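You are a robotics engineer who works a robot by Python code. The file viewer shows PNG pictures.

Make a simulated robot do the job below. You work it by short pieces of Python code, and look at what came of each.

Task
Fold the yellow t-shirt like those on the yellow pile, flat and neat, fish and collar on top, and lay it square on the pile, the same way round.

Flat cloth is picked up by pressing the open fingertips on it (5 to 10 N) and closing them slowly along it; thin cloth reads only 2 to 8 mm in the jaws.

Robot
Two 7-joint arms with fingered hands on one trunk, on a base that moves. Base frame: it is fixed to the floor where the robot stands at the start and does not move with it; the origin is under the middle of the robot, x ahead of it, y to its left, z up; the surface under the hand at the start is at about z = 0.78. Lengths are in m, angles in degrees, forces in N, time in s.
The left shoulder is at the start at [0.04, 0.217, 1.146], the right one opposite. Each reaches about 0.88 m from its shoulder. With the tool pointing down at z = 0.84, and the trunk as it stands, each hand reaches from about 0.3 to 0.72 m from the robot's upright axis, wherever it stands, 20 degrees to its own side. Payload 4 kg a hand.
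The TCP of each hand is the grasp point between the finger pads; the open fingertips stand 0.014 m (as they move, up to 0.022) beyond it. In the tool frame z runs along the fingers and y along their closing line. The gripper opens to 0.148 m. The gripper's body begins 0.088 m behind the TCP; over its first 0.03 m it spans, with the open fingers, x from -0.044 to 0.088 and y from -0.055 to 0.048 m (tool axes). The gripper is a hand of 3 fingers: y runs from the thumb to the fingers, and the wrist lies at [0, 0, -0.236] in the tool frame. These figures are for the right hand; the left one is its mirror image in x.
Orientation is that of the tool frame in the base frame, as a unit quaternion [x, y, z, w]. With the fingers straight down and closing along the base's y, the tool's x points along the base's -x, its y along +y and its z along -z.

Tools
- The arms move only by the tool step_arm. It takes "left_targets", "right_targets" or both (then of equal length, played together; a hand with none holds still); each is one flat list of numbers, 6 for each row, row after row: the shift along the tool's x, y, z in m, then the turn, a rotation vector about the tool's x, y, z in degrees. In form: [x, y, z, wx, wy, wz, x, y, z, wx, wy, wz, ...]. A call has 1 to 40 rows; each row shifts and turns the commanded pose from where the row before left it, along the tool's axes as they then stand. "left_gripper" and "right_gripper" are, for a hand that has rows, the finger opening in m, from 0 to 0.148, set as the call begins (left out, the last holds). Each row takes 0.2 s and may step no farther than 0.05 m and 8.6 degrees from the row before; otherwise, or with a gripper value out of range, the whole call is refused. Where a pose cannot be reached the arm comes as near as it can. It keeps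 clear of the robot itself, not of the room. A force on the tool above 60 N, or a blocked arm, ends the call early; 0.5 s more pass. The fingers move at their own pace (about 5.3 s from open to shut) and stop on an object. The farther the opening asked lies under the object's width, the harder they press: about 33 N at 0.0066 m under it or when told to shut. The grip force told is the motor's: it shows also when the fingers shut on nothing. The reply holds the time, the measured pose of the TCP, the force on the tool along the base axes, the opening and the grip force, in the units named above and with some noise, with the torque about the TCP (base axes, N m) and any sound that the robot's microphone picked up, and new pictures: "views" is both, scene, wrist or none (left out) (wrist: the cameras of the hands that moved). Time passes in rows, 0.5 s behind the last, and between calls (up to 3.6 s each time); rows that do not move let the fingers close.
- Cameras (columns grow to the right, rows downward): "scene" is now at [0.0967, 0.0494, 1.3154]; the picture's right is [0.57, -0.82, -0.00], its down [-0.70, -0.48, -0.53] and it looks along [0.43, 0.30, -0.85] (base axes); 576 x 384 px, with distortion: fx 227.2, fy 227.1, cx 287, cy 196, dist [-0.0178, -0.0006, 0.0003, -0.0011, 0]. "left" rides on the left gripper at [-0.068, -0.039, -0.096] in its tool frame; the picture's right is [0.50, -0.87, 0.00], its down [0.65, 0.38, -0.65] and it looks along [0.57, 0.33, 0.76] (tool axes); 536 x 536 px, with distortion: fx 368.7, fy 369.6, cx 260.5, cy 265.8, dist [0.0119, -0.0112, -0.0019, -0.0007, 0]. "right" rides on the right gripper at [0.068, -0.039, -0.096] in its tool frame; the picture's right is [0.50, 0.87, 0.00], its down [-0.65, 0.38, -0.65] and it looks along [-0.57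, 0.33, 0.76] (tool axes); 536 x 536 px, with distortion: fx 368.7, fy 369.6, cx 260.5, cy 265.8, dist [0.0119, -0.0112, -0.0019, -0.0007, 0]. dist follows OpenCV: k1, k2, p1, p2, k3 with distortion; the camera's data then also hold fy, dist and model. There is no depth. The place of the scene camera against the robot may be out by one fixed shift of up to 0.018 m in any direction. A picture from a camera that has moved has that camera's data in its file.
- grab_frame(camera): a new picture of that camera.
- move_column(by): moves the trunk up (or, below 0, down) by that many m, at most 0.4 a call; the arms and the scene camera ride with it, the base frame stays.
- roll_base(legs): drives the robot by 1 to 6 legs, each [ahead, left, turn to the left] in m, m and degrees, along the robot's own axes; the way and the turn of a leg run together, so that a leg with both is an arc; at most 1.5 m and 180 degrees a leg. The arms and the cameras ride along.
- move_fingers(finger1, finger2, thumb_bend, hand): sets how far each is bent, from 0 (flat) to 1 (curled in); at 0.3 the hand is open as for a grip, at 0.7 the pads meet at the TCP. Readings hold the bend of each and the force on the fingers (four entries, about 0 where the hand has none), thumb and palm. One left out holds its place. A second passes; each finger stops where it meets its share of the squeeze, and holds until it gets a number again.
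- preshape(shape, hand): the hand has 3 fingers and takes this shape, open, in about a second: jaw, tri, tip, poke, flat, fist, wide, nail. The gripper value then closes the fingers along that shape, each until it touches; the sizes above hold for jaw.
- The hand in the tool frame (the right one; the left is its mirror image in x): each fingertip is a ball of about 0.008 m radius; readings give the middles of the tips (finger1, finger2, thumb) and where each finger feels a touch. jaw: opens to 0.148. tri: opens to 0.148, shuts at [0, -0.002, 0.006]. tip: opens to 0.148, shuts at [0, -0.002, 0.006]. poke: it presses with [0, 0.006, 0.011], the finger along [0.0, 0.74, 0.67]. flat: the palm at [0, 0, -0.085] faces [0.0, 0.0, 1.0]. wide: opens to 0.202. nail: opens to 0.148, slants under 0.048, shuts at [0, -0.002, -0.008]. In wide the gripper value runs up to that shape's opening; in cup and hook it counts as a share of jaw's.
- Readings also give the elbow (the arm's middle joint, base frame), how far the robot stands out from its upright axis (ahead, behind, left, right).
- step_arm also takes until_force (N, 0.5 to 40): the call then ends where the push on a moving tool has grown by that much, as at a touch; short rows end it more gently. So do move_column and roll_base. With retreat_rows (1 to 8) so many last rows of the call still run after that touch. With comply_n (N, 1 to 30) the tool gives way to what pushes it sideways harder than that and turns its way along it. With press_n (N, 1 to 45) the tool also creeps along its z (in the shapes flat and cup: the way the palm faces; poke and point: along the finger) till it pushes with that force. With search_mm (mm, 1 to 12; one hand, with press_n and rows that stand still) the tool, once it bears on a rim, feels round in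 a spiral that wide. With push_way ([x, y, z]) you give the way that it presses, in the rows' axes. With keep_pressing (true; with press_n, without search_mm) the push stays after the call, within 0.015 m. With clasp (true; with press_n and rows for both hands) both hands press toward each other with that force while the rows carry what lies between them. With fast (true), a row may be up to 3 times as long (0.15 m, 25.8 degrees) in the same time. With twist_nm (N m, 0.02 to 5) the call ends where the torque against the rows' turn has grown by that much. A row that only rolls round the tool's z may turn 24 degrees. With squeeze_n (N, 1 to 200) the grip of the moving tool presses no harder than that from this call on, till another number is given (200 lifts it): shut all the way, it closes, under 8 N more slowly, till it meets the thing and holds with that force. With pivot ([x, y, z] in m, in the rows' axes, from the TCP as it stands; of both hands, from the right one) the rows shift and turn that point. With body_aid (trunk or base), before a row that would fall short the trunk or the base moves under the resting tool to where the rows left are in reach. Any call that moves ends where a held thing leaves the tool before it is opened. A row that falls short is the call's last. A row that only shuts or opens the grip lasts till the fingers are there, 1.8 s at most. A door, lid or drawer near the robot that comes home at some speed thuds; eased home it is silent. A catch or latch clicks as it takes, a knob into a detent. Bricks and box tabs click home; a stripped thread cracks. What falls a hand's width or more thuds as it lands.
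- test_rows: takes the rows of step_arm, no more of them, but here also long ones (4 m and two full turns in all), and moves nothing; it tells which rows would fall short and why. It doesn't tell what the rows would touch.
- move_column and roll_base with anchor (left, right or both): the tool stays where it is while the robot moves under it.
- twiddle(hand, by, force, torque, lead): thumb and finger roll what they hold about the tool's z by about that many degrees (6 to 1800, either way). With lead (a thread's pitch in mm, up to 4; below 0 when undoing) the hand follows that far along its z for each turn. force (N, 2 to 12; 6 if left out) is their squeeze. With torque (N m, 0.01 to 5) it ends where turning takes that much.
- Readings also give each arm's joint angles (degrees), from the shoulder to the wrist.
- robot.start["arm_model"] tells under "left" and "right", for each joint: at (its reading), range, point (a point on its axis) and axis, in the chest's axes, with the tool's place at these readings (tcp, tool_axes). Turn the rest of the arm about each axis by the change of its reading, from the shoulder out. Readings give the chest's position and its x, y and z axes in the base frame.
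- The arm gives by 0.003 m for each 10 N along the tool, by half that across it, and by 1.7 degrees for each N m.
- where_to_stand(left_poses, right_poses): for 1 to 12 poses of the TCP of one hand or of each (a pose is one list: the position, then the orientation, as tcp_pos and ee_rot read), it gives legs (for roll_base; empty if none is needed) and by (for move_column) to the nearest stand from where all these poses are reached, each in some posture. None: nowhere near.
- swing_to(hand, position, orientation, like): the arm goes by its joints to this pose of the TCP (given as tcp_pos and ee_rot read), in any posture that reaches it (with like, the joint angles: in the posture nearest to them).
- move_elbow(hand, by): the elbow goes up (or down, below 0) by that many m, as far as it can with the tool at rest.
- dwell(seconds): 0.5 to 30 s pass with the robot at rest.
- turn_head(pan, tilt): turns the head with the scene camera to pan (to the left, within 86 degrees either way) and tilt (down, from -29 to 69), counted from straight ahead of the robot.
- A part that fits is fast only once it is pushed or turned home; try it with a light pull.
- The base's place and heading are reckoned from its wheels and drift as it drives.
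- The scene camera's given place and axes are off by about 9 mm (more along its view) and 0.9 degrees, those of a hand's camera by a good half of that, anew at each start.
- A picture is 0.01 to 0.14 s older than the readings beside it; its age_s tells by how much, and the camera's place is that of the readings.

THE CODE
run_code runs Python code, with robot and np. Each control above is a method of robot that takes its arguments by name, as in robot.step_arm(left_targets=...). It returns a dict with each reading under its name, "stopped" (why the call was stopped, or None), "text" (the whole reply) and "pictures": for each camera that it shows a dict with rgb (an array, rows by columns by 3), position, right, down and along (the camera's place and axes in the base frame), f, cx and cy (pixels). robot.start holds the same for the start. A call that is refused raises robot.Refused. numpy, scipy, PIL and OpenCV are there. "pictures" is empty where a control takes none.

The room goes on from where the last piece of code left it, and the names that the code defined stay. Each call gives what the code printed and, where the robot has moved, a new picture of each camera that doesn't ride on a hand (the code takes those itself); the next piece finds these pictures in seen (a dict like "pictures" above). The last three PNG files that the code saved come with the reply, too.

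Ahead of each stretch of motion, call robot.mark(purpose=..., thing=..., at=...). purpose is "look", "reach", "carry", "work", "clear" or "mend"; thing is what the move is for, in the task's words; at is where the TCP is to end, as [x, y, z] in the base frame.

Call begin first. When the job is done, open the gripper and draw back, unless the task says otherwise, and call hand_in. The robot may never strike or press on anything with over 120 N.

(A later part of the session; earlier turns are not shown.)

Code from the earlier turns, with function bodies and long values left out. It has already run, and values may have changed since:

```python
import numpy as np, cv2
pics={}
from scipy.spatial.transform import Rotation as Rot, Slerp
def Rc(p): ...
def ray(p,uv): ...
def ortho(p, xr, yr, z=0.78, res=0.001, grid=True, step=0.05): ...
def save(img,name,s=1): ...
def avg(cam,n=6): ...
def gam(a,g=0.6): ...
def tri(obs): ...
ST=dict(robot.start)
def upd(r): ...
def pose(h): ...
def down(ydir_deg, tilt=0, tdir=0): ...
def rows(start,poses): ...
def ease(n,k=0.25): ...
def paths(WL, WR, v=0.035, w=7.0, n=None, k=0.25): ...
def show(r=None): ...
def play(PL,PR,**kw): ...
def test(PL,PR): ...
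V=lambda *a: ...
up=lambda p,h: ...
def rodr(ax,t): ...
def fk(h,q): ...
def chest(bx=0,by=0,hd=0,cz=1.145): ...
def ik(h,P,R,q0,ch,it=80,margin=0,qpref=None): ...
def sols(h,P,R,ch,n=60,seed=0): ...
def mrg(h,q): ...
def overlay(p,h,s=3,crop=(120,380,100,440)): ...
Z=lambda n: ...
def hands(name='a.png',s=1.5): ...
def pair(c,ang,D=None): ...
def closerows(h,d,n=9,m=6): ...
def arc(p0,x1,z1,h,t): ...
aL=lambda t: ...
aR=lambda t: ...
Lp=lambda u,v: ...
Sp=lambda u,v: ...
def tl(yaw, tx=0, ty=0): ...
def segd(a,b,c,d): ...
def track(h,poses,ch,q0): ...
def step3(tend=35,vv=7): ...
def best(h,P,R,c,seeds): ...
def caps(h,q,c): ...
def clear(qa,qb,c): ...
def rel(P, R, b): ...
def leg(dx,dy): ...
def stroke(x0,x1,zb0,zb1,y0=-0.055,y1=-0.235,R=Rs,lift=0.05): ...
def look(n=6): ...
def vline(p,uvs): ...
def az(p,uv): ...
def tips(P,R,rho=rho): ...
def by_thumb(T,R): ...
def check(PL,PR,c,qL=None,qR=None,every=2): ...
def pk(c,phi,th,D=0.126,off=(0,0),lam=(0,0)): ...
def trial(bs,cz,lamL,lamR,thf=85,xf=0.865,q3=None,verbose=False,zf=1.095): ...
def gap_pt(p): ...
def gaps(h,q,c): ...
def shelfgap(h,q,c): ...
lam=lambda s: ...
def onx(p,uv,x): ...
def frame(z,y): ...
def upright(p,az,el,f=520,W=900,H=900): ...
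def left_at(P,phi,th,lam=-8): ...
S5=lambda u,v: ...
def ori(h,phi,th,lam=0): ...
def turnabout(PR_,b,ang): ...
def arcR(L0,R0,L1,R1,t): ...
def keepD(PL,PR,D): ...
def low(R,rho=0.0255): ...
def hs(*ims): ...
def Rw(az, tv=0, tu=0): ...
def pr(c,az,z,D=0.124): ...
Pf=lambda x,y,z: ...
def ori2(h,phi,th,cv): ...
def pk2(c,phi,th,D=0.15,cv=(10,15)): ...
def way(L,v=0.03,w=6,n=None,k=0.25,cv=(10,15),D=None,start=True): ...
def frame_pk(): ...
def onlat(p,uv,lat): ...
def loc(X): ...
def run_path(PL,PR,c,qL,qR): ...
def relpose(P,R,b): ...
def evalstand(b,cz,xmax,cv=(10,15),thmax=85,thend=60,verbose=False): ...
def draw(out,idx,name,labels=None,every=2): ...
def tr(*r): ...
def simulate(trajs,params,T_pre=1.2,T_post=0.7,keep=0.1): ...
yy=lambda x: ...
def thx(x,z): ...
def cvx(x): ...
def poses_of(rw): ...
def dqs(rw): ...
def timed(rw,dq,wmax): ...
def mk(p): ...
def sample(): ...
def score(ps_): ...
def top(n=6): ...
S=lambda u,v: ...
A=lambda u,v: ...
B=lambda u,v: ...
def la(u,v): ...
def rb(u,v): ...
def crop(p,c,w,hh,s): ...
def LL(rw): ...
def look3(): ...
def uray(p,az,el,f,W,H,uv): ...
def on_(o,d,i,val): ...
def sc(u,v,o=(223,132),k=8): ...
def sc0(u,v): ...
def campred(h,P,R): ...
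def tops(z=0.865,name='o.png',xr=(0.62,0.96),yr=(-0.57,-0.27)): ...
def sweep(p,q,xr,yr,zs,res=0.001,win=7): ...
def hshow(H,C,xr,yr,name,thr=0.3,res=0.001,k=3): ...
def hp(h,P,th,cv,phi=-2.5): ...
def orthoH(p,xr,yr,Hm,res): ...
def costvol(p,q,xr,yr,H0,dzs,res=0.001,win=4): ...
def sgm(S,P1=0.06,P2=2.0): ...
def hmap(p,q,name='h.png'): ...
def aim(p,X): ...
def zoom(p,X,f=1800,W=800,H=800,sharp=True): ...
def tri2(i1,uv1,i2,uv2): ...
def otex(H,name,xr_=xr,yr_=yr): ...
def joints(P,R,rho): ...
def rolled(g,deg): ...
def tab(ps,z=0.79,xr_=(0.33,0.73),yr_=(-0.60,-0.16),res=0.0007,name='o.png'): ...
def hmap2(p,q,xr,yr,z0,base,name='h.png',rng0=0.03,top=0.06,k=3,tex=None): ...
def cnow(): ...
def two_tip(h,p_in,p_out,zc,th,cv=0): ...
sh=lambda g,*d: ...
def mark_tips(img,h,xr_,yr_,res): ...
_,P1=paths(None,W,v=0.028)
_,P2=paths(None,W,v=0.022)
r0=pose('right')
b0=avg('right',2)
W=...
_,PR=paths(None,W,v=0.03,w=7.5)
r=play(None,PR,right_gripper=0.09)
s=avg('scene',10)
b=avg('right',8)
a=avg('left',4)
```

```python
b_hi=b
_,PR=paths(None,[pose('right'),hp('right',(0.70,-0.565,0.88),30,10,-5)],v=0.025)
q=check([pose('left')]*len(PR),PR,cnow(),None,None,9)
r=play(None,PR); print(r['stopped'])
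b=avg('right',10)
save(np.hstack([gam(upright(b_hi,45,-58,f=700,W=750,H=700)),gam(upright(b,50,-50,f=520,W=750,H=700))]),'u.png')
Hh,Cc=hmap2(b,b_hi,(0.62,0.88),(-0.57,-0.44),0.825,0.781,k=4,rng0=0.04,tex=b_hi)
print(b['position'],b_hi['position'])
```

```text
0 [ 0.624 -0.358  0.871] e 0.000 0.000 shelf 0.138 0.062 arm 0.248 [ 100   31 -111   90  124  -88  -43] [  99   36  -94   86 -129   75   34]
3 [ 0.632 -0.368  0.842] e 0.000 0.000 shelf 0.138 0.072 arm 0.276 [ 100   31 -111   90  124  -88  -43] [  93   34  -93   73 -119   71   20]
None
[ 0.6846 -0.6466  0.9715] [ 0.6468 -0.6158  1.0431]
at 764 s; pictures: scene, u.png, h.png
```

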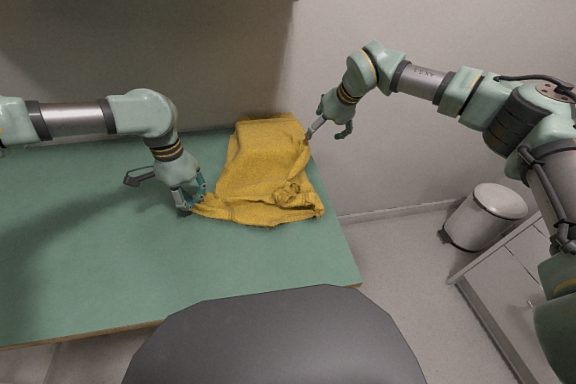

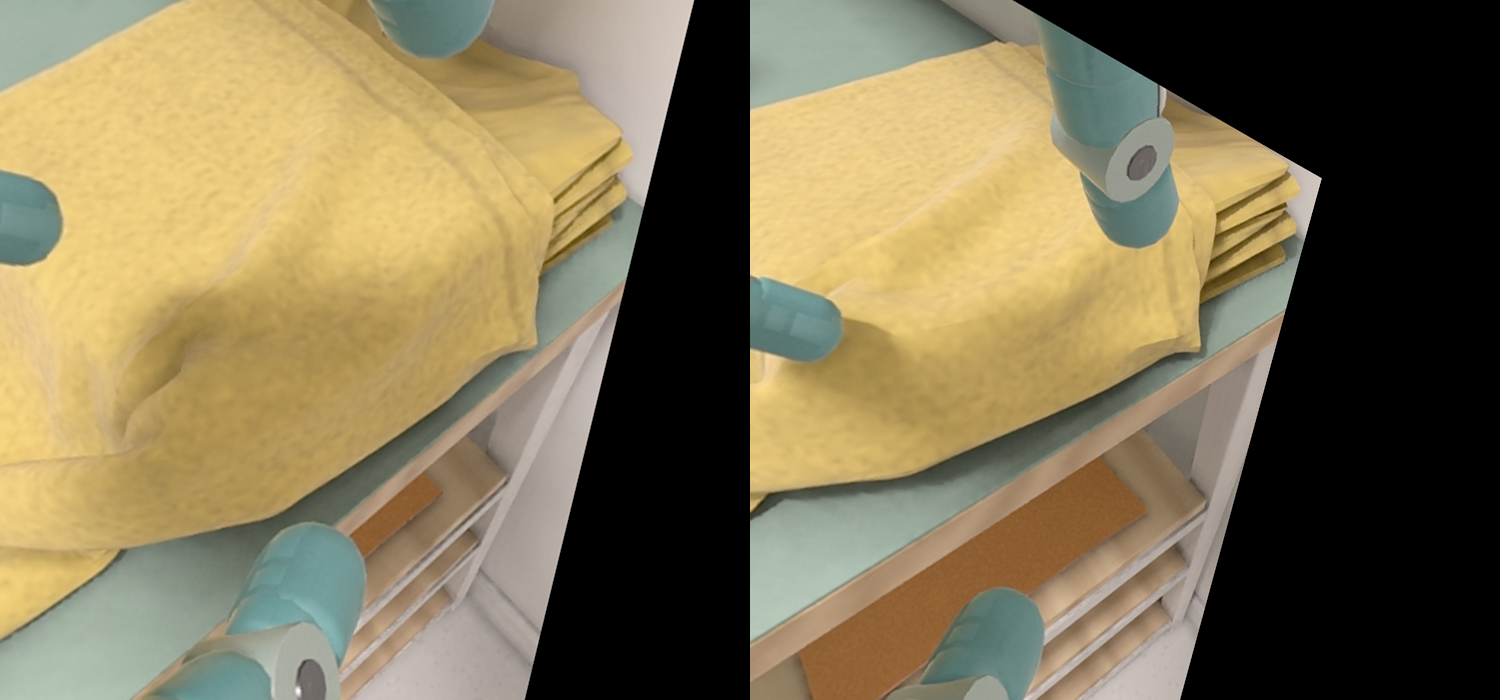

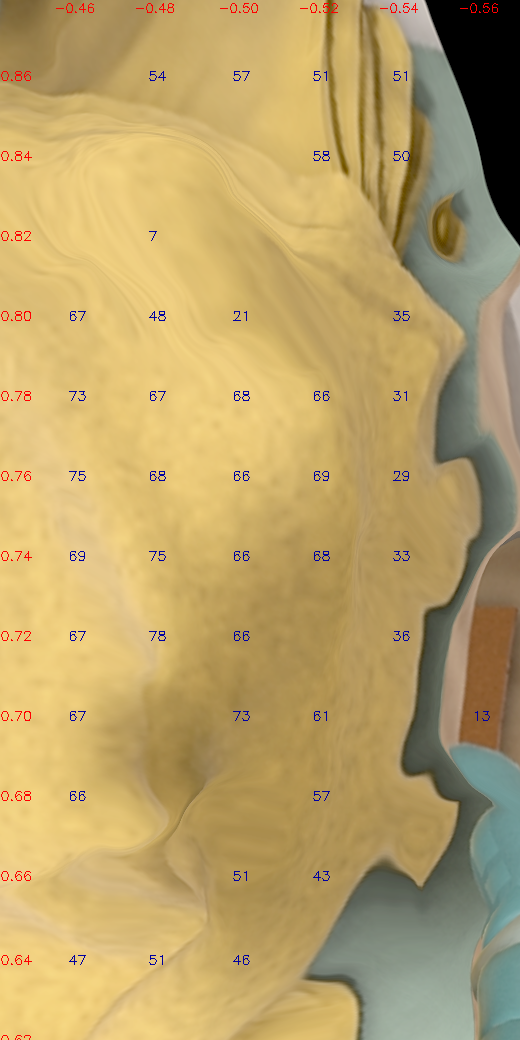

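```python
import inspect
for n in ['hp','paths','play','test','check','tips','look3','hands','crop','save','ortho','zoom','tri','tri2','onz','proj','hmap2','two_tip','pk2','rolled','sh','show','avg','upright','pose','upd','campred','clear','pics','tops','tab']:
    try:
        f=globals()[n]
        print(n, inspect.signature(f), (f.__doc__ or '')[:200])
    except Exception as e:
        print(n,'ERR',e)
print(pose('left'),pose('right'))
```

```text
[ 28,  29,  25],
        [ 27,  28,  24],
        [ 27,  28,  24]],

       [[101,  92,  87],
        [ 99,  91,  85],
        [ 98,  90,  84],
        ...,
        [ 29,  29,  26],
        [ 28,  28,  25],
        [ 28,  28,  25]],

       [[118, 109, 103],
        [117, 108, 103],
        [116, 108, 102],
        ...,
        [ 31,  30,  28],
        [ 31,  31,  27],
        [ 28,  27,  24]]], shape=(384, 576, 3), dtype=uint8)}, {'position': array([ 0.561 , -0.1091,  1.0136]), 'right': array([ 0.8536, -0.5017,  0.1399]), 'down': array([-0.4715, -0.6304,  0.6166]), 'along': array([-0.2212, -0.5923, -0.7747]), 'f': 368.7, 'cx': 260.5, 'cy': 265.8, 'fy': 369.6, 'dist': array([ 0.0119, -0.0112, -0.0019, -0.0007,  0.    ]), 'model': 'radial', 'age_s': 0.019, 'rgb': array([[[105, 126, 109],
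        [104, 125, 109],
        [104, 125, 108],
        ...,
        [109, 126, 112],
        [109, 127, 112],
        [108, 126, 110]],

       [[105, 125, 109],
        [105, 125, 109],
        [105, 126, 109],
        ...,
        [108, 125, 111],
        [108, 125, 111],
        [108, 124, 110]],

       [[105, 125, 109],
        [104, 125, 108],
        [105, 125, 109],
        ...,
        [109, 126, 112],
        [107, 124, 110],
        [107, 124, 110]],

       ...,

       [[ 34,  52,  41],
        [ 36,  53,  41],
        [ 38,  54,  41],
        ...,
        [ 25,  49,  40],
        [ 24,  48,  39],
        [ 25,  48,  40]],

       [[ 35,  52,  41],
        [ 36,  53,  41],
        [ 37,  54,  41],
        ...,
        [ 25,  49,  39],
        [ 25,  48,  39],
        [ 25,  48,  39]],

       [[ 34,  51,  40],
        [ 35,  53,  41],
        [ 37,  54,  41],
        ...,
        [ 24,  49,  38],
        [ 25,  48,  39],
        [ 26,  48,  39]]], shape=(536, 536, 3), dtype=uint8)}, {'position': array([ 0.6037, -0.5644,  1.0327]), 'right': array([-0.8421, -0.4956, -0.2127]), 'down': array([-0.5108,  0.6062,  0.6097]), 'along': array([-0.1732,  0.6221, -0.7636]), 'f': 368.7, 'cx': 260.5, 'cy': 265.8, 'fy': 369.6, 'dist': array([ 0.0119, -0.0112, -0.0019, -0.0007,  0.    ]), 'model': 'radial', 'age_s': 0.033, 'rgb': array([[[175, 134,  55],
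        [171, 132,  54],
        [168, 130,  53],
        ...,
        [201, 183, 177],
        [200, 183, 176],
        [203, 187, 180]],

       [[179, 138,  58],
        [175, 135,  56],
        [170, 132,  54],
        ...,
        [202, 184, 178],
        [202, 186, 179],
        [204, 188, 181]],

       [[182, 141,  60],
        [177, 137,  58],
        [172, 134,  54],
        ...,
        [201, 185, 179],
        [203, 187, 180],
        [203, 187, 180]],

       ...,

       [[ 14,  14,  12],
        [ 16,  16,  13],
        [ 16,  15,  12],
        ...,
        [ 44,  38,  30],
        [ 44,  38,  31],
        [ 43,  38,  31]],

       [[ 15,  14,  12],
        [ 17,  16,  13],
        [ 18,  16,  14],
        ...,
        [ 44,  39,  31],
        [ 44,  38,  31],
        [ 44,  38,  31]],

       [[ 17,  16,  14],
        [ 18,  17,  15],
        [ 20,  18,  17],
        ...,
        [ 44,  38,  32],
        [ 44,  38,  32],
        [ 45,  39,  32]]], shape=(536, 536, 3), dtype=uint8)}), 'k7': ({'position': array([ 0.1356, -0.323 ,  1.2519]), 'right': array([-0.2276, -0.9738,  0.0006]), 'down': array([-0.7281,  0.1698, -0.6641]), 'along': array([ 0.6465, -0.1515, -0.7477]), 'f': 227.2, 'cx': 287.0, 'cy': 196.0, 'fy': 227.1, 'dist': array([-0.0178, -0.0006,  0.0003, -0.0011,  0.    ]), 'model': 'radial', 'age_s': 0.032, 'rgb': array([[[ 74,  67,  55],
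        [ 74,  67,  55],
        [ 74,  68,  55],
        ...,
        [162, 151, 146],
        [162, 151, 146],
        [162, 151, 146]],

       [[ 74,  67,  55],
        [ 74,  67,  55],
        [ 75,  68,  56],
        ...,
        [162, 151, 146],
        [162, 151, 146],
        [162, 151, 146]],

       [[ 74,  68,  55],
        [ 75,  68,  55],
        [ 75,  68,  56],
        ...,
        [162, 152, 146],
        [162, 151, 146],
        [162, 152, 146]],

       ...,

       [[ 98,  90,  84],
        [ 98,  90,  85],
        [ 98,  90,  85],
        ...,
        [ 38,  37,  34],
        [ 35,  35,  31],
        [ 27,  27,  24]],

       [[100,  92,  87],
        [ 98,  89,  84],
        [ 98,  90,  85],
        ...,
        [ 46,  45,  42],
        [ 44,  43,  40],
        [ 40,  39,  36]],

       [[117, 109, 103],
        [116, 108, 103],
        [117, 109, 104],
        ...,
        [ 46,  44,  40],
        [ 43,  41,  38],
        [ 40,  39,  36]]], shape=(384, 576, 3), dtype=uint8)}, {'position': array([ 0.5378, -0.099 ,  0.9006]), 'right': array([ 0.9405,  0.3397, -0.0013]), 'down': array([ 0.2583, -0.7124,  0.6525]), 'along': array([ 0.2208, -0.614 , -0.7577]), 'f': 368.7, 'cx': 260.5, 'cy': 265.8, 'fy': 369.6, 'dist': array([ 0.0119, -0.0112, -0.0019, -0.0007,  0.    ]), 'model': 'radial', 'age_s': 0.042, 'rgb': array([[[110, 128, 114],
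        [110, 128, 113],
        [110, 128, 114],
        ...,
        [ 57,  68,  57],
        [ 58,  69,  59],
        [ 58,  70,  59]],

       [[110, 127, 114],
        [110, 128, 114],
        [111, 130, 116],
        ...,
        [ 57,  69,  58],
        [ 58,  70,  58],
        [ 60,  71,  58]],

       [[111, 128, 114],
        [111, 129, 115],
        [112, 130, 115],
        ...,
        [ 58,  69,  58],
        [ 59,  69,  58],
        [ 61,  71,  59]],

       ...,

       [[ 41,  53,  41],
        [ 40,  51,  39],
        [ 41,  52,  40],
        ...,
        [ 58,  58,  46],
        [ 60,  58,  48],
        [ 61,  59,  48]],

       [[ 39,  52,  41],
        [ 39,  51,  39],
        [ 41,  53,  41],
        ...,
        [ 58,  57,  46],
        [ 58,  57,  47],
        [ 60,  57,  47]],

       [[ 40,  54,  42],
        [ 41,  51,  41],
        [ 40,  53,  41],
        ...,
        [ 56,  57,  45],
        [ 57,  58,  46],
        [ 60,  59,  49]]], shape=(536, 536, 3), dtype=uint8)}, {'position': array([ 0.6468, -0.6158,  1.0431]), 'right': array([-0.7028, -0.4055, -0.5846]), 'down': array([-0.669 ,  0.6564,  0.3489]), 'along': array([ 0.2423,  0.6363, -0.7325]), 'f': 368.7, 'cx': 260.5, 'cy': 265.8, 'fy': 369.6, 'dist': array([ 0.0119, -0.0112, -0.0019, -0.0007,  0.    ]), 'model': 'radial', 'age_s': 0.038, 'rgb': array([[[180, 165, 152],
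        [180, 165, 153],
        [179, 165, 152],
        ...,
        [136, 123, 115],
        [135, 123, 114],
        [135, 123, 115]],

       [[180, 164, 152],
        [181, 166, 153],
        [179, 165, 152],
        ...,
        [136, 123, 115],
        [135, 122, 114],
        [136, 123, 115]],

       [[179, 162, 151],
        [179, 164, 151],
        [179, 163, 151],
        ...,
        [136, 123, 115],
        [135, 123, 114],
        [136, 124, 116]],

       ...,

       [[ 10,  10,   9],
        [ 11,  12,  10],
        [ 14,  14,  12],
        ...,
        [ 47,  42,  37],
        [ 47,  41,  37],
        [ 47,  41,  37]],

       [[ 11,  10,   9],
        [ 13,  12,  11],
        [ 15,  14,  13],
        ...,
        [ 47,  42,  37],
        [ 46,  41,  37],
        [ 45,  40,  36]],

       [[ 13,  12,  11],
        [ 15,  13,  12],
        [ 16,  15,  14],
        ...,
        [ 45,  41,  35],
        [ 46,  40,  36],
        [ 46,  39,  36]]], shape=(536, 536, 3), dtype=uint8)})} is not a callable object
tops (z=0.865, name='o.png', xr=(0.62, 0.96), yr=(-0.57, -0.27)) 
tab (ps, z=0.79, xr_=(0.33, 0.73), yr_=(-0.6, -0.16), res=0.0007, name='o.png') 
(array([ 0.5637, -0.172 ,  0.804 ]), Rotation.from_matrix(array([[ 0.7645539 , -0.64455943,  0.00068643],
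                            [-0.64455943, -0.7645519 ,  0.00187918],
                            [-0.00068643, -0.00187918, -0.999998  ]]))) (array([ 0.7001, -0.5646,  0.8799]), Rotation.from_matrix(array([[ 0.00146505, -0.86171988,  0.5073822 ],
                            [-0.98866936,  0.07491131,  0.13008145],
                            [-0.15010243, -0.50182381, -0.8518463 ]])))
at 764 s; pictures: none, as the robot has not moved
```

```python
s=avg('scene',6); im,o=crop(s,(0.68,-0.4,0.82),110,90,6); save(im,'s.png'); print(o)
a,b=hands('a.png',1.6)
show()
```

```text
(215, 110)
left [0.5637, -0.172, 0.804] z-axis [ 0.  0. -1.] F [0.0, -0.2, 0.3] open 0.0019 grip 33.2 q [100.3, 31.8, -111.1, 91.9, 124.1, -88.3, -41.6] elb [0.408, 0.053, 1.114]
right [0.7001, -0.5646, 0.8799] z-axis [ 0.51  0.13 -0.85] F [0.1, 0.2, 0.7] open 0.0891 grip 0.0 q [93.2, 35.0, -92.4, 75.5, -119.5, 71.2, 21.0] elb [0.33, -0.73, 1.083]
base [0.0134, -0.2952, -5.3] chest [0.0182, -0.2985, 1.066]
at 764 s; pictures: s.png, a.png
```

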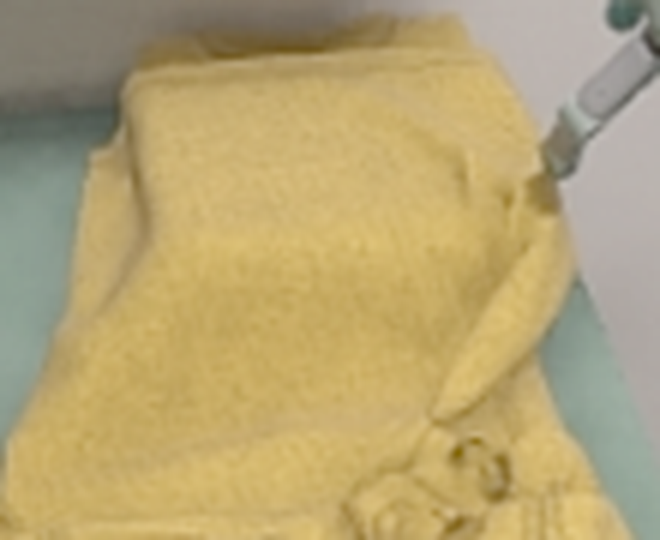

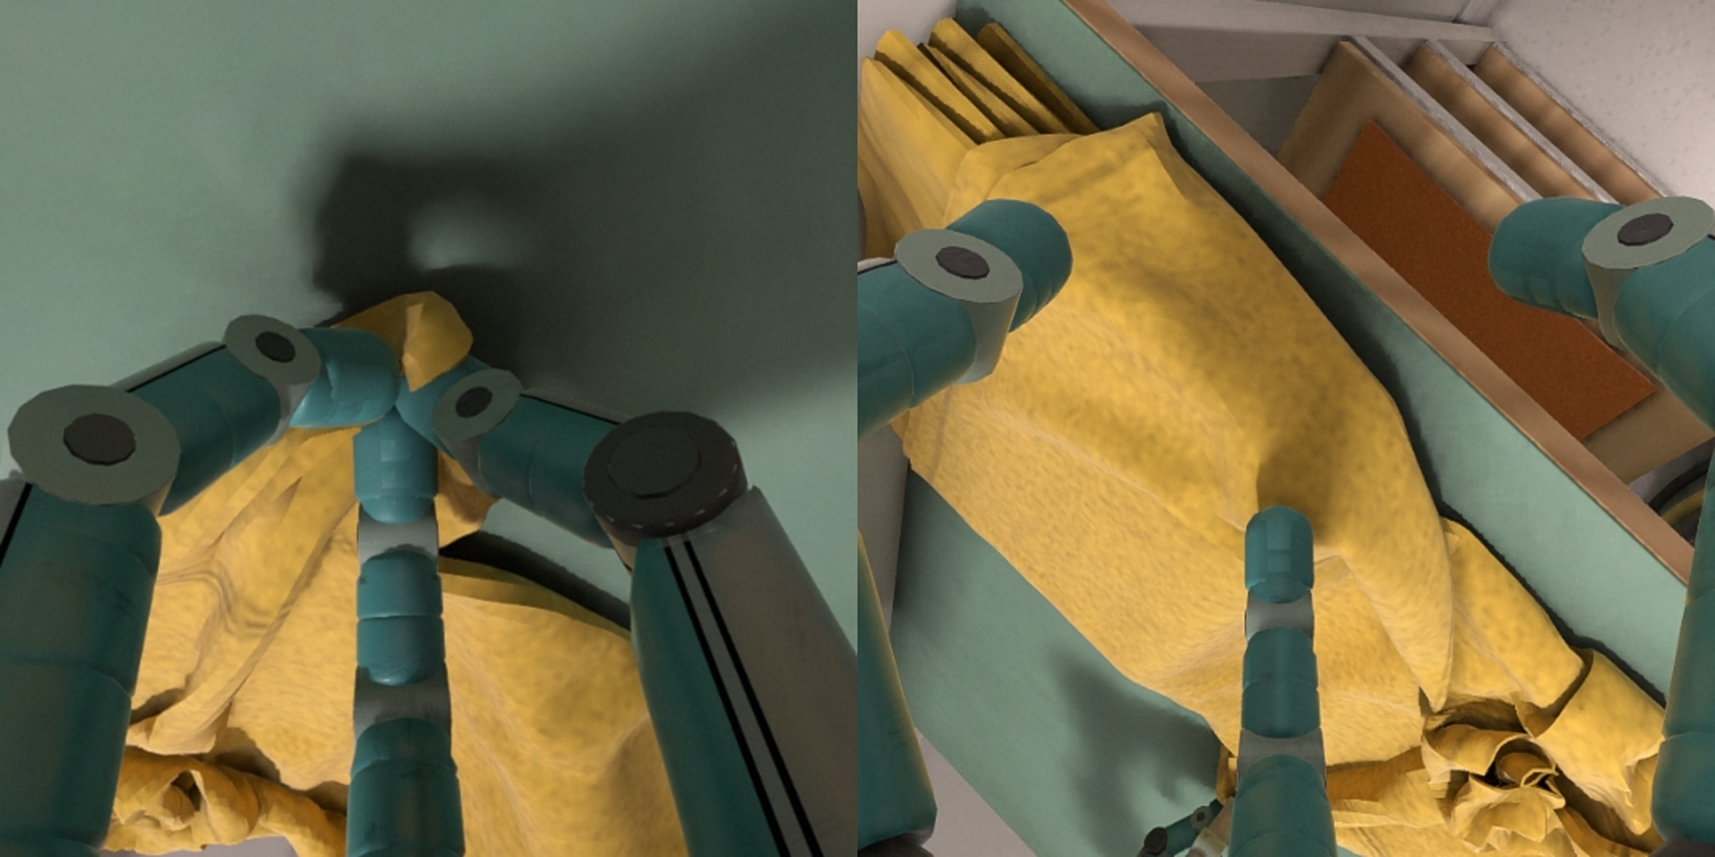

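```python
im,o=crop(s,(0.6,-0.38,0.82),180,160,5); save(im,'s.png'); print(o)
z1,zi=zoom(b,V(0.72,-0.5,0.82),f=700,W=1000,H=1000); save(z1,'z.png')
save(gam(s['rgb']),'f.png',2)
print(b['position'])
```

```text
(178, 94)
[ 0.6846 -0.6466  0.9715]
at 764 s; pictures: s.png, z.png, f.png
```

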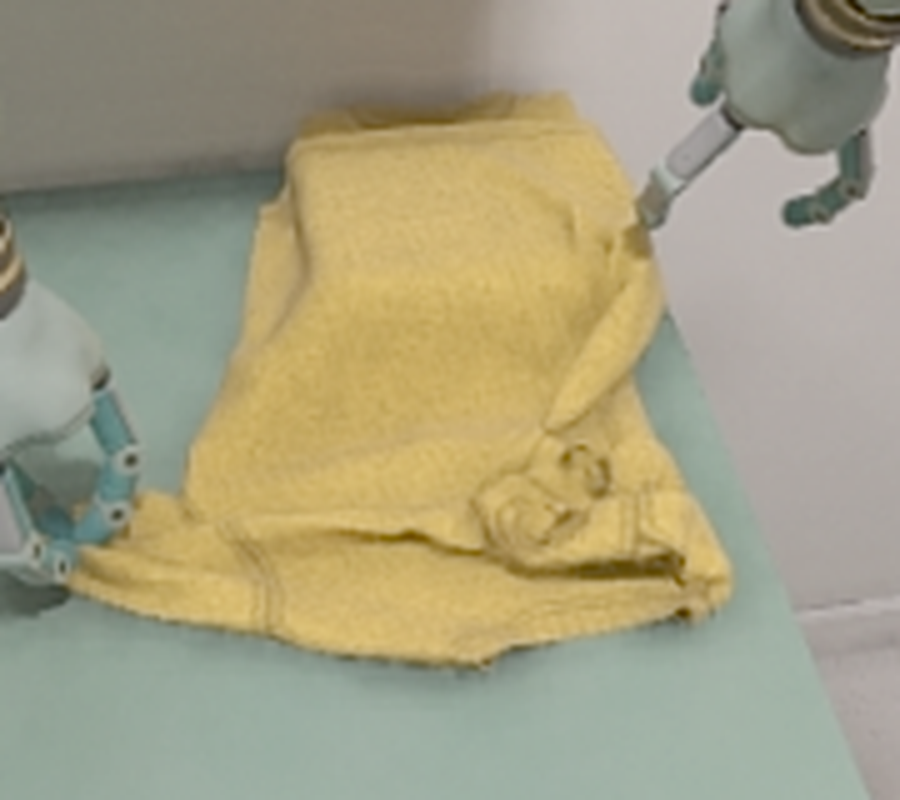

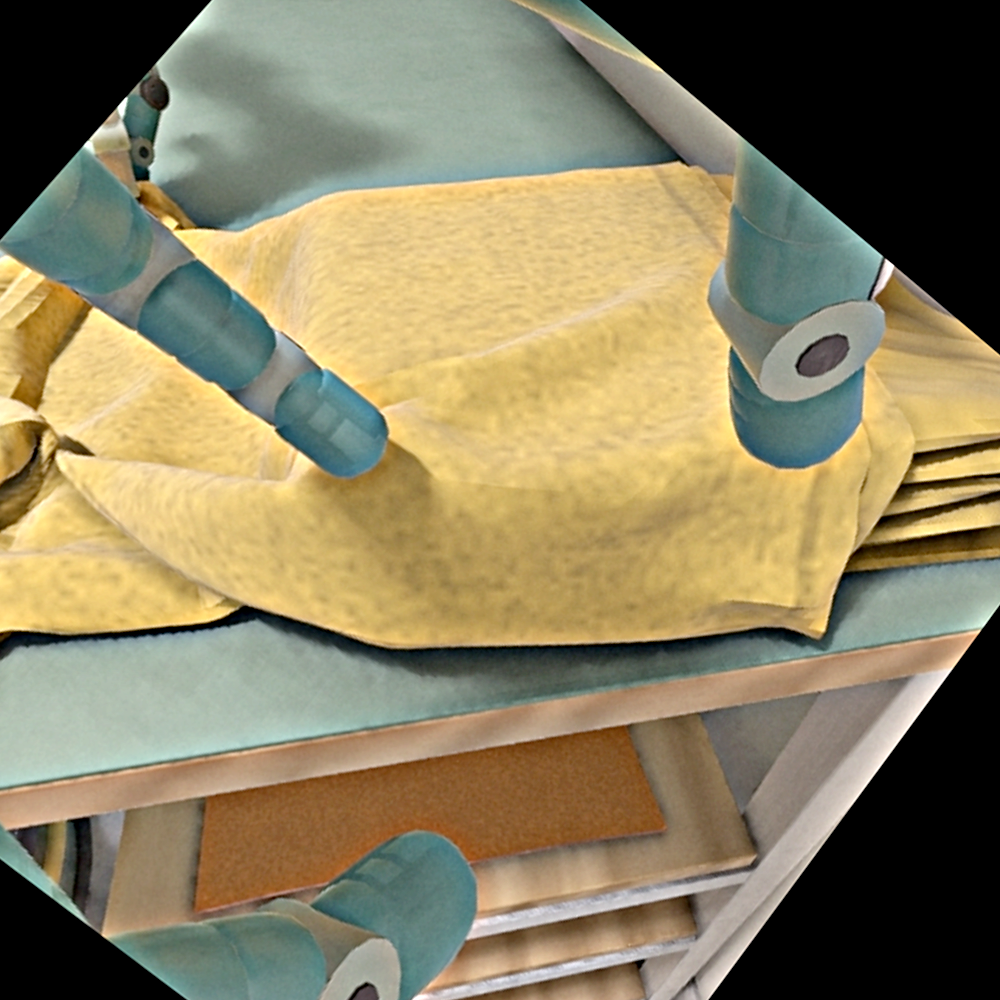

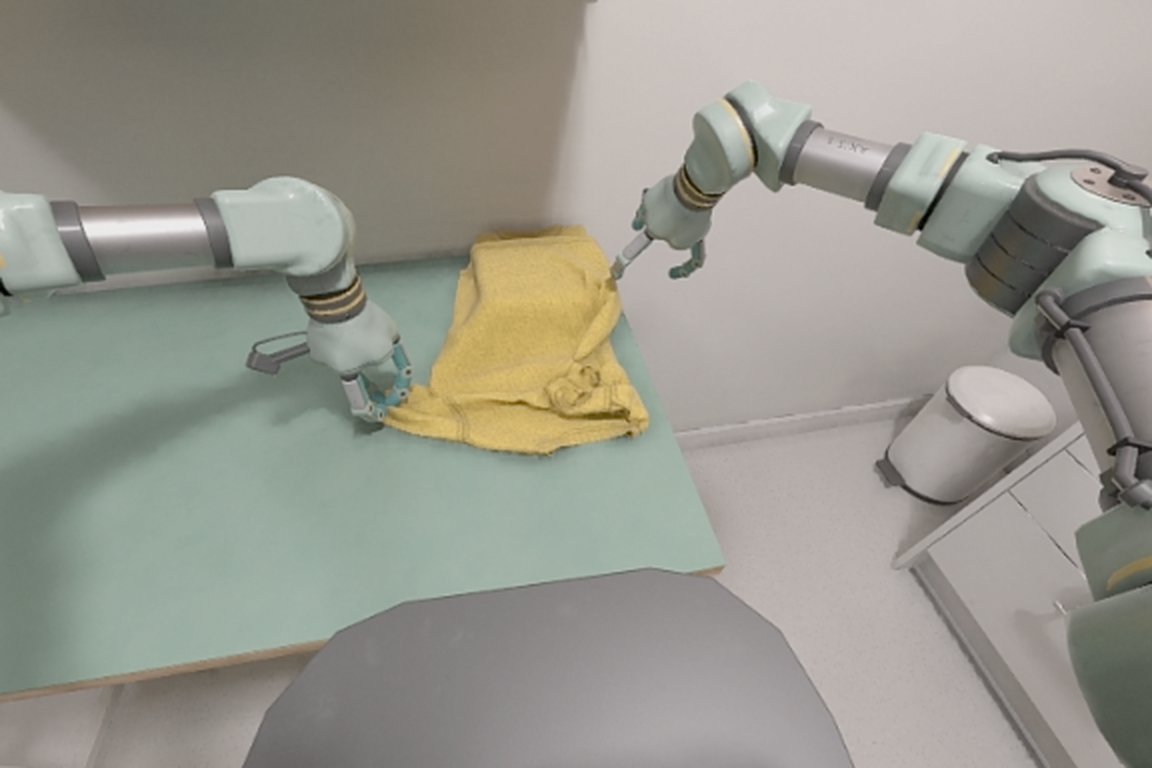

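```python
print(list(pics.keys())[-8:])
s7,a7,b7=pics['k7']
pics['k8']=(s,a,b)
z7,zi7=zoom(b7,V(0.72,-0.53,0.81),f=1000,W=1000,H=800)
z8,zi8=zoom(b,V(0.72,-0.53,0.81),f=750,W=1000,H=800)
save(np.hstack([z7,z8]),'z.png')
y7,yi7=zoom(b7,V(0.53,-0.45,0.80),f=1400,W=800,H=800)
y8,yi8=zoom(b,V(0.53,-0.45,0.80),f=1400,W=800,H=800)
save(np.hstack([y7,y8]),'y.png')
print(b7['position'],b['position'])
```

```text
['h13', 'k1', 'k2', 'k3', 'k4', 'k5', 'k6', 'k7']
[ 0.6468 -0.6158  1.0431] [ 0.6846 -0.6466  0.9715]
at 764 s; pictures: z.png, y.png
```

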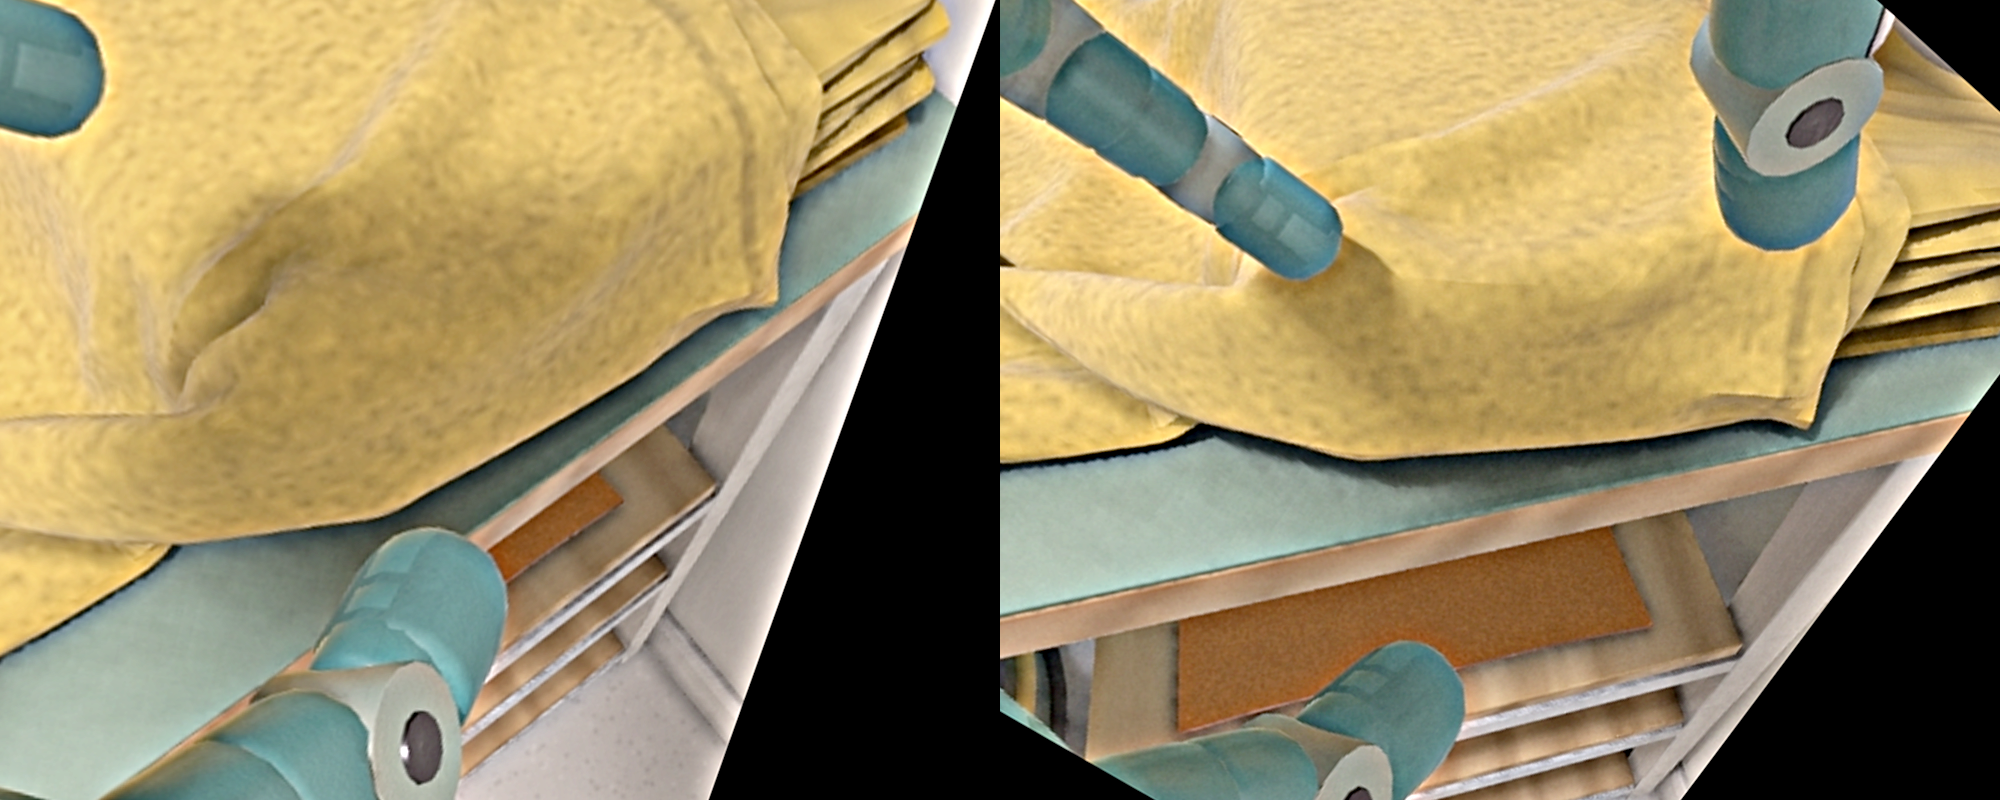

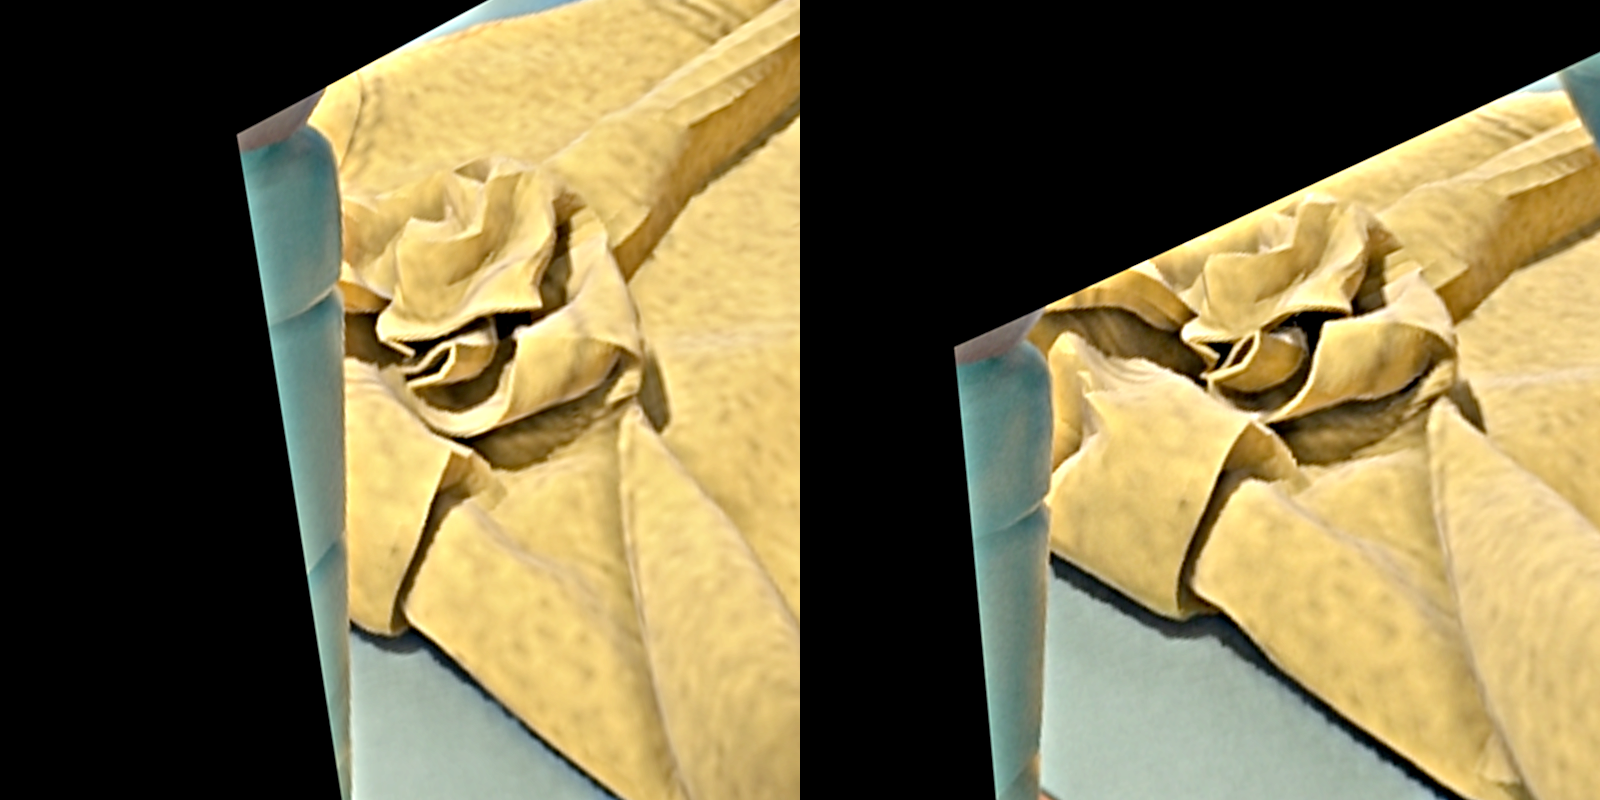

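```python
print('kink',tri2(zi7,(385,517),zi8,(360,458)))
print('hemcorner',tri2(zi7,(778,305),zi8,(810,428)))
print('notch',tri2(zi7,(735,308),zi8,(770,420)))
print('hem at edge',tri2(zi7,(820,90),zi8,(908,215)))
print('armpit',tri2(yi7,(628,405),yi8,(637,402)))
print('cuff top',tri2(yi7,(495,165),yi8,(520,197)))
print('cuff l',tri2(yi7,(380,320),yi8,(385,330)))
print('cuff m',tri2(yi7,(540,305),yi8,(550,308)))
print('cuff r',tri2(yi7,(638,355),yi8,(653,335)))
print('cuff n',tri2(yi7,(470,436),yi8,(470,418)))
print('fold',tri2(yi7,(400,632),yi8,(385,615)))
print('pleat',tri2(yi7,(690,125),yi8,(705,198)))
# table edge
for uv in [(520,535),(700,385),(900,222)]:
    o,d=uray(*zi7,uv); print((o+d*(0.7805-o[2])/d[2]).round(3))
for uv in [(10,615),(500,520),(950,418)]:
    o,d=uray(*zi8,uv); print((o+d*(0.7805-o[2])/d[2]).round(3))
```

```text
kink (array([ 0.6796, -0.5331,  0.803 ]), 0.0017)
hemcorner (array([ 0.8085, -0.5523,  0.7905]), 0.0)
notch (array([ 0.8019, -0.5432,  0.7848]), 0.0006)
hem at edge (array([ 0.8298, -0.5292,  0.8457]), 0.0008)
armpit (array([ 0.5744, -0.426 ,  0.8054]), 0.0003)
cuff top (array([ 0.518 , -0.3907,  0.8217]), 0.0031)
cuff l (array([ 0.5151, -0.4367,  0.8057]), 0.0002)
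cuff m (array([ 0.5471, -0.4191,  0.8149]), 0.0005)
cuff r (array([ 0.5749, -0.425 ,  0.8215]), 0.0013)
cuff n (array([ 0.5515, -0.4543,  0.807 ]), 0.0001)
fold (array([ 0.5593, -0.4918,  0.7848]), 0.0002)
pleat (array([ 0.5412, -0.3338,  0.8067]), 0.0004)
[ 0.707 -0.554  0.78 ]
[ 0.777 -0.554  0.78 ]
[ 0.867 -0.554  0.78 ]
[ 0.583 -0.539  0.78 ]
[ 0.714 -0.55   0.78 ]
[ 0.859 -0.556  0.78 ]
at 764 s; pictures: none, as the robot has not moved
```

```python
from scipy.interpolate import interp1d
c7=np.array([(0,530),(60,541),(120,545),(175,545),(250,535),(320,526),(385,517),(450,483),(520,443),(600,397),(660,358),(700,325),(735,308)],float)
c8=np.array([(0,300),(40,335),(90,372),(150,403),(205,423),(280,443),(360,458),(450,457),(550,451),(650,443),(720,430),(770,420)],float)
def dens(c,n=300):
    t=np.r_[0,np.cumsum(np.linalg.norm(np.diff(c,axis=0),axis=1))];return interp1d(t,c,axis=0)(np.linspace(0,t[-1],n))
d7=dens(c7)
for uv in c8:
    res=[tri2(zi7,u,zi8,uv) for u in d7]
    k=int(np.argmin([r[1] for r in res]));print(uv,d7[k].round(),res[k])
try:
    r=hmap2(b7,b,(0.56,0.88),(-0.58,-0.36),0.83,0.7805,rng0=0.06,top=0.09)
except Exception as e: print(e)
```

```text
[  0. 300.] [ 63. 541.] (array([ 0.6228, -0.5219,  0.8688]), 0.0)
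[ 40. 335.] [ 52. 540.] (array([ 0.618 , -0.5072,  0.8448]), 0.0)
[ 90. 372.] [ 79. 542.] (array([ 0.619 , -0.499 ,  0.8216]), 0.0)
[150. 403.] [151. 545.] (array([ 0.6306, -0.5062,  0.8129]), 0.0)
[205. 423.] [214. 540.] (array([ 0.6428, -0.5126,  0.8075]), 0.0001)
[280. 443.] [301. 528.] (array([ 0.6609, -0.5232,  0.8052]), 0.0001)
[360. 458.] [393. 513.] (array([ 0.6804, -0.5354,  0.8071]), 0.0)
[450. 457.] [468. 473.] (array([ 0.7037, -0.5363,  0.7982]), 0.0003)
[550. 451.] [554. 424.] (array([ 0.7324, -0.5384,  0.7916]), 0.0001)
[650. 443.] [636. 374.] (array([ 0.7643, -0.5394,  0.7832]), 0.0003)
[720. 430.] [693. 331.] (array([ 0.789 , -0.539 ,  0.7795]), 0.0003)
[770. 420.] [735. 308.] (array([ 0.8019, -0.5432,  0.7848]), 0.0006)
at 764 s; pictures: h.png
```

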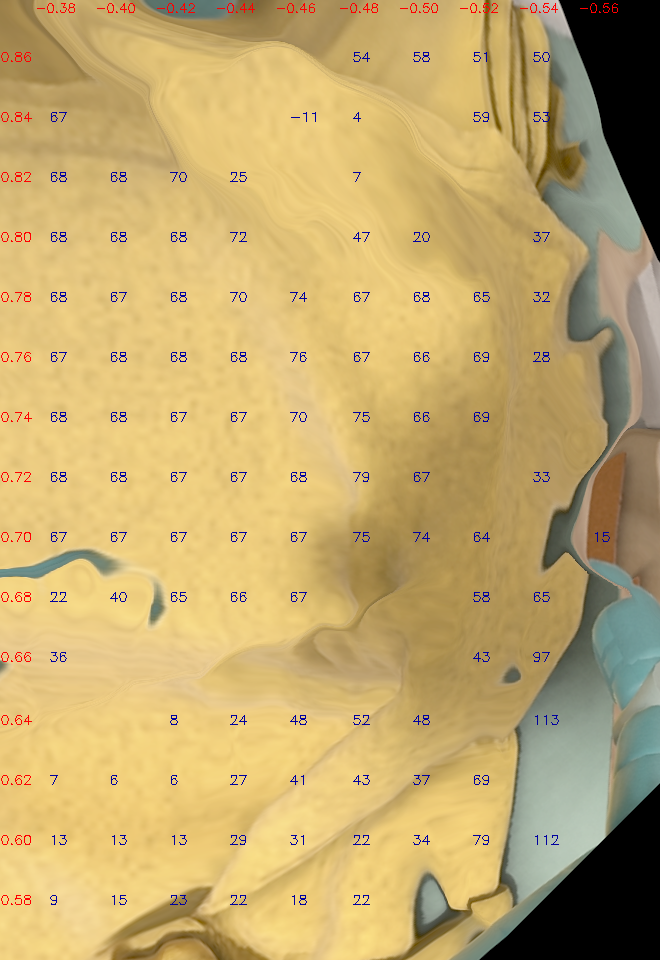

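```python
P,R=pose('right')
d=R.inv().apply(ray(b,[(65.6,164)])[0]); o=R.inv().apply(V(*b['position'])-P)
for off in (0.009,0.011,0.013):
    t=(off-o[0])/d[0]; print('thumb DIP',(o+t*d).round(4))
print({k:ST[k] for k in ST if 'right' in k and ('tip' in k or 'bend' in k)})
def f1pose(tip,th,cv,phi,op):
    R=ori2('right',phi,th,cv); t=tips(V(0,0,0),R,0.008+op/2)
    return (V(*tip)-t[0],R)
print(tips(P,R,0.008+0.0445).round(3))
for th,cv,phi in [(35,35,-5),(35,40,-5),(30,35,10),(40,35,5),(40,30,10)]:
    g=f1pose((0.657,-0.510,0.793),th,cv,phi,0.09)
    t=tips(*g,0.053); dl=g[1].apply(V(-0.866*0.6,-0.5*0.6,0.8))
    q,e,_=ik('right',*g,ST['right_joint angles'],cnow(),margin=2)
    print(th,cv,phi,'TCP',g[0].round(3),'tips',t.round(3).tolist(),'link',dl.round(2),'e %.3f'%e,q.round())
```

```text
thumb DIP [ 0.009  -0.0594 -0.0126]
thumb DIP [ 0.011  -0.0587 -0.0154]
thumb DIP [ 0.013  -0.0579 -0.0183]
{'right_bend': [0.46, 0.46, 0.46], 'right_fingertips': [[0.045, 0.0262, 0.0058], [-0.0451, 0.0264, 0.0063], [-0.0001, -0.0529, 0.0065]]}
[[ 0.681 -0.607  0.855]
 [ 0.68  -0.517  0.868]
 [ 0.748 -0.568  0.901]]
35 35 -5 TCP [ 0.664 -0.476  0.834] tips [[0.657, -0.51, 0.793], [0.633, -0.432, 0.836], [0.71, -0.477, 0.86]] link [ 0.53  0.84 -0.12] e 0.000 [  76.   39.  -80.   84. -106.   50.   16.]
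35 40 -5 TCP [ 0.662 -0.479  0.836] tips [[0.657, -0.51, 0.793], [0.629, -0.437, 0.841], [0.708, -0.479, 0.863]] link [ 0.48  0.87 -0.06] e 0.000 [ 74.  40. -77.  81. -97.  49.   6.]
30 35 10 TCP [ 0.658 -0.475  0.833] tips [[0.657, -0.51, 0.793], [0.618, -0.441, 0.839], [0.705, -0.463, 0.856]] link [ 0.28  0.95 -0.16] e 0.000 [ 78.  34. -80.  68. -87.  65. -19.]
40 35 5 TCP [ 0.654 -0.476  0.834] tips [[0.657, -0.51, 0.793], [0.617, -0.438, 0.833], [0.698, -0.469, 0.864]] link [ 0.38  0.92 -0.08] e 0.000 [ 74.  41. -78.  82. -94.  48.  -5.]
40 30 10 TCP [ 0.653 -0.473  0.832] tips [[0.657, -0.51, 0.793], [0.614, -0.437, 0.828], [0.696, -0.463, 0.862]] link [ 0.35  0.93 -0.14] e 0.000 [ 76.  40. -81.  83. -97.  50.  -5.]
at 764 s; pictures: none, as the robot has not moved
```

```python
def oriF(h,az,el,roll=0):
    # tool z at azimuth az, el below the horizontal; roll 0: finger 1 lowest; roll>0 turns about tool z
    z=V(np.cos(np.radians(el))*np.cos(np.radians(az)),np.cos(np.radians(el))*np.sin(np.radians(az)),-np.sin(np.radians(el)))
    dn=V(0,0,-1)-z*(-z[2]);dn/=np.linalg.norm(dn)
    f=V(0.866 if h=='right' else -0.866,0.5,0); g=np.cross(V(0,0,1),f)
    M=np.c_[dn,np.cross(z,dn),z]@np.c_[f,g,V(0,0,1)].T
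    return Rot.from_matrix(M)*Rot.from_euler('z',roll if h=='right' else -roll,degrees=True)
def fp(h,tip,az,el,roll,op):
    R=oriF(h,az,el,roll); t=tips(V(0,0,0),R,0.008+op/2)[0 if h=='right' else 1]
    return (V(*tip)-t,R)
print([j['range'] for j in robot.start['arm_model']['right']['joints']] if 'joints' in robot.start['arm_model']['right'] else robot.start['arm_model']['right'].keys())
P,R=pose('right'); print('now rel',np.degrees((oriF('right',14.4,58.4,0).inv()*R).as_rotvec()).round())
q=ST['right_joint angles']
for tip,az,el,roll in [((0.635,-0.555,0.80),50,32,0),((0.657,-0.507,0.794),50,30,0),((0.665,-0.525,0.82),48,28,0),((0.72,-0.531,0.828),45,27,0),((0.76,-0.533,0.83),40,27,0),((0.80,-0.535,0.832),32,27,0),((0.80,-0.555,0.84),30,27,0)]:
    g=fp('right',tip,az,el,roll,0.09); t=tips(*g,0.053)
    q,e,_=ik('right',*g,q,cnow(),margin=2)
    print(tip,'TCP',g[0].round(3),'f2',t[1].round(3),'th',t[2].round(3),'e %.3f'%e,q.round(),'cam',(g[0]+g[1].apply([0.068,-0.039,-0.096])).round(3))
```

```text
dict_keys(['at', 'range', 'point', 'axis', 'slides', 'tcp', 'tool_axes'])
now rel [ -0.   0. -43.]
(0.635, -0.555, 0.8) TCP [ 0.65  -0.537  0.848] f2 [ 0.627 -0.493  0.867] th [ 0.697 -0.552  0.867] e 0.000 [ 67.  47. -69.  82. -87.  47.  10.] cam [ 0.636 -0.659  0.866]
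(0.657, -0.507, 0.794) TCP [ 0.671 -0.491  0.843] f2 [ 0.647 -0.447  0.863] th [ 0.718 -0.506  0.863] e 0.000 [ 67.  41. -70.  80. -89.  43.  15.] cam [ 0.657 -0.613  0.857]
(0.665, -0.525, 0.82) TCP [ 0.678 -0.51   0.87 ] f2 [ 0.656 -0.467  0.89 ] th [ 0.724 -0.528  0.89 ] e 0.000 [ 68.  43. -68.  80. -88.  43.  15.] cam [ 0.659 -0.633  0.88 ]
(0.72, -0.531, 0.828) TCP [ 0.733 -0.518  0.878] f2 [ 0.713 -0.473  0.899] th [ 0.778 -0.538  0.899] e 0.000 [ 71.  36. -66.  65. -85.  46.   6.] cam [ 0.708 -0.639  0.886]
(0.76, -0.533, 0.83) TCP [ 0.774 -0.521  0.88 ] f2 [ 0.758 -0.475  0.901] th [ 0.817 -0.545  0.901] e 0.000 [ 73.  30. -66.  54. -86.  45.   6.] cam [ 0.739 -0.639  0.888]
(0.8, -0.535, 0.832) TCP [ 0.816 -0.525  0.882] f2 [ 0.806 -0.477  0.903] th [ 0.855 -0.555  0.903] e 0.000 [ 76.  23. -67.  43. -89.  40.  12.] cam [ 0.764 -0.637  0.89 ]
(0.8, -0.555, 0.84) TCP [ 0.816 -0.546  0.89 ] f2 [ 0.808 -0.497  0.911] th [ 0.854 -0.577  0.911] e 0.000 [ 77.  25. -68.  44. -90.  40.  14.] cam [ 0.761 -0.656  0.898]
at 764 s; pictures: none, as the robot has not moved
```

```python
g0=fp('right',(0.655,-0.585,0.825),36,42,-15,0.09)
g1=fp('right',(0.640,-0.540,0.794),50,30,0,0.09)
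robot.mark(purpose='reach',thing='right side seam of the yellow t-shirt',at=[float(x) for x in g1[0]])
_,PR=paths(None,[pose('right'),g0,g1],v=0.02,w=6)
print(len(PR)); 
print(np.array([tips(*p,0.053)[0] for p in PR]).round(3)[::2]); print(np.array([tips(*p,0.053)[1] for p in PR]).round(3)[::2])
r=play(None,PR); show(r)
b=avg('right',3); s=avg('scene',4)
z8,zi9=zoom(b,V(0.68,-0.52,0.81),f=600,W=1000,H=800); save(z8,'z.png')
im,o=crop(s,(0.68,-0.48,0.82),110,90,8); save(im,'s.png')
```

```text
9
[[ 0.677 -0.606  0.852]
 [ 0.666 -0.598  0.841]
 [ 0.655 -0.585  0.825]
 [ 0.645 -0.561  0.807]
 [ 0.64  -0.54   0.794]]
[[ 0.677 -0.516  0.87 ]
 [ 0.665 -0.512  0.873]
 [ 0.652 -0.507  0.873]
 [ 0.638 -0.493  0.869]
 [ 0.63  -0.48   0.863]]
stopped: None t 767.5
left [0.5637, -0.1723, 0.8041] z-axis [ 0.  0. -1.] F [-0.4, 0.2, 0.4] open 0.0019 grip 32.5 q [100.3, 31.8, -111.1, 91.8, 124.2, -88.3, -41.7] elb [0.408, 0.053, 1.114]
right [0.6537, -0.5234, 0.8424] z-axis [ 0.56  0.66 -0.5 ] F [1.3, -0.2, 0.4] open 0.0891 grip 0.1 q [65.1, 46.7, -67.4, 84.0, -87.4, 43.9, 11.7] elb [0.26, -0.786, 0.963]
base [0.0134, -0.2952, -5.3] chest [0.0178, -0.2988, 1.066]
   right joints allow a turn about the tool's z of : [160.0, -180.0]
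at 768 s; pictures: scene, z.png, s.png
```

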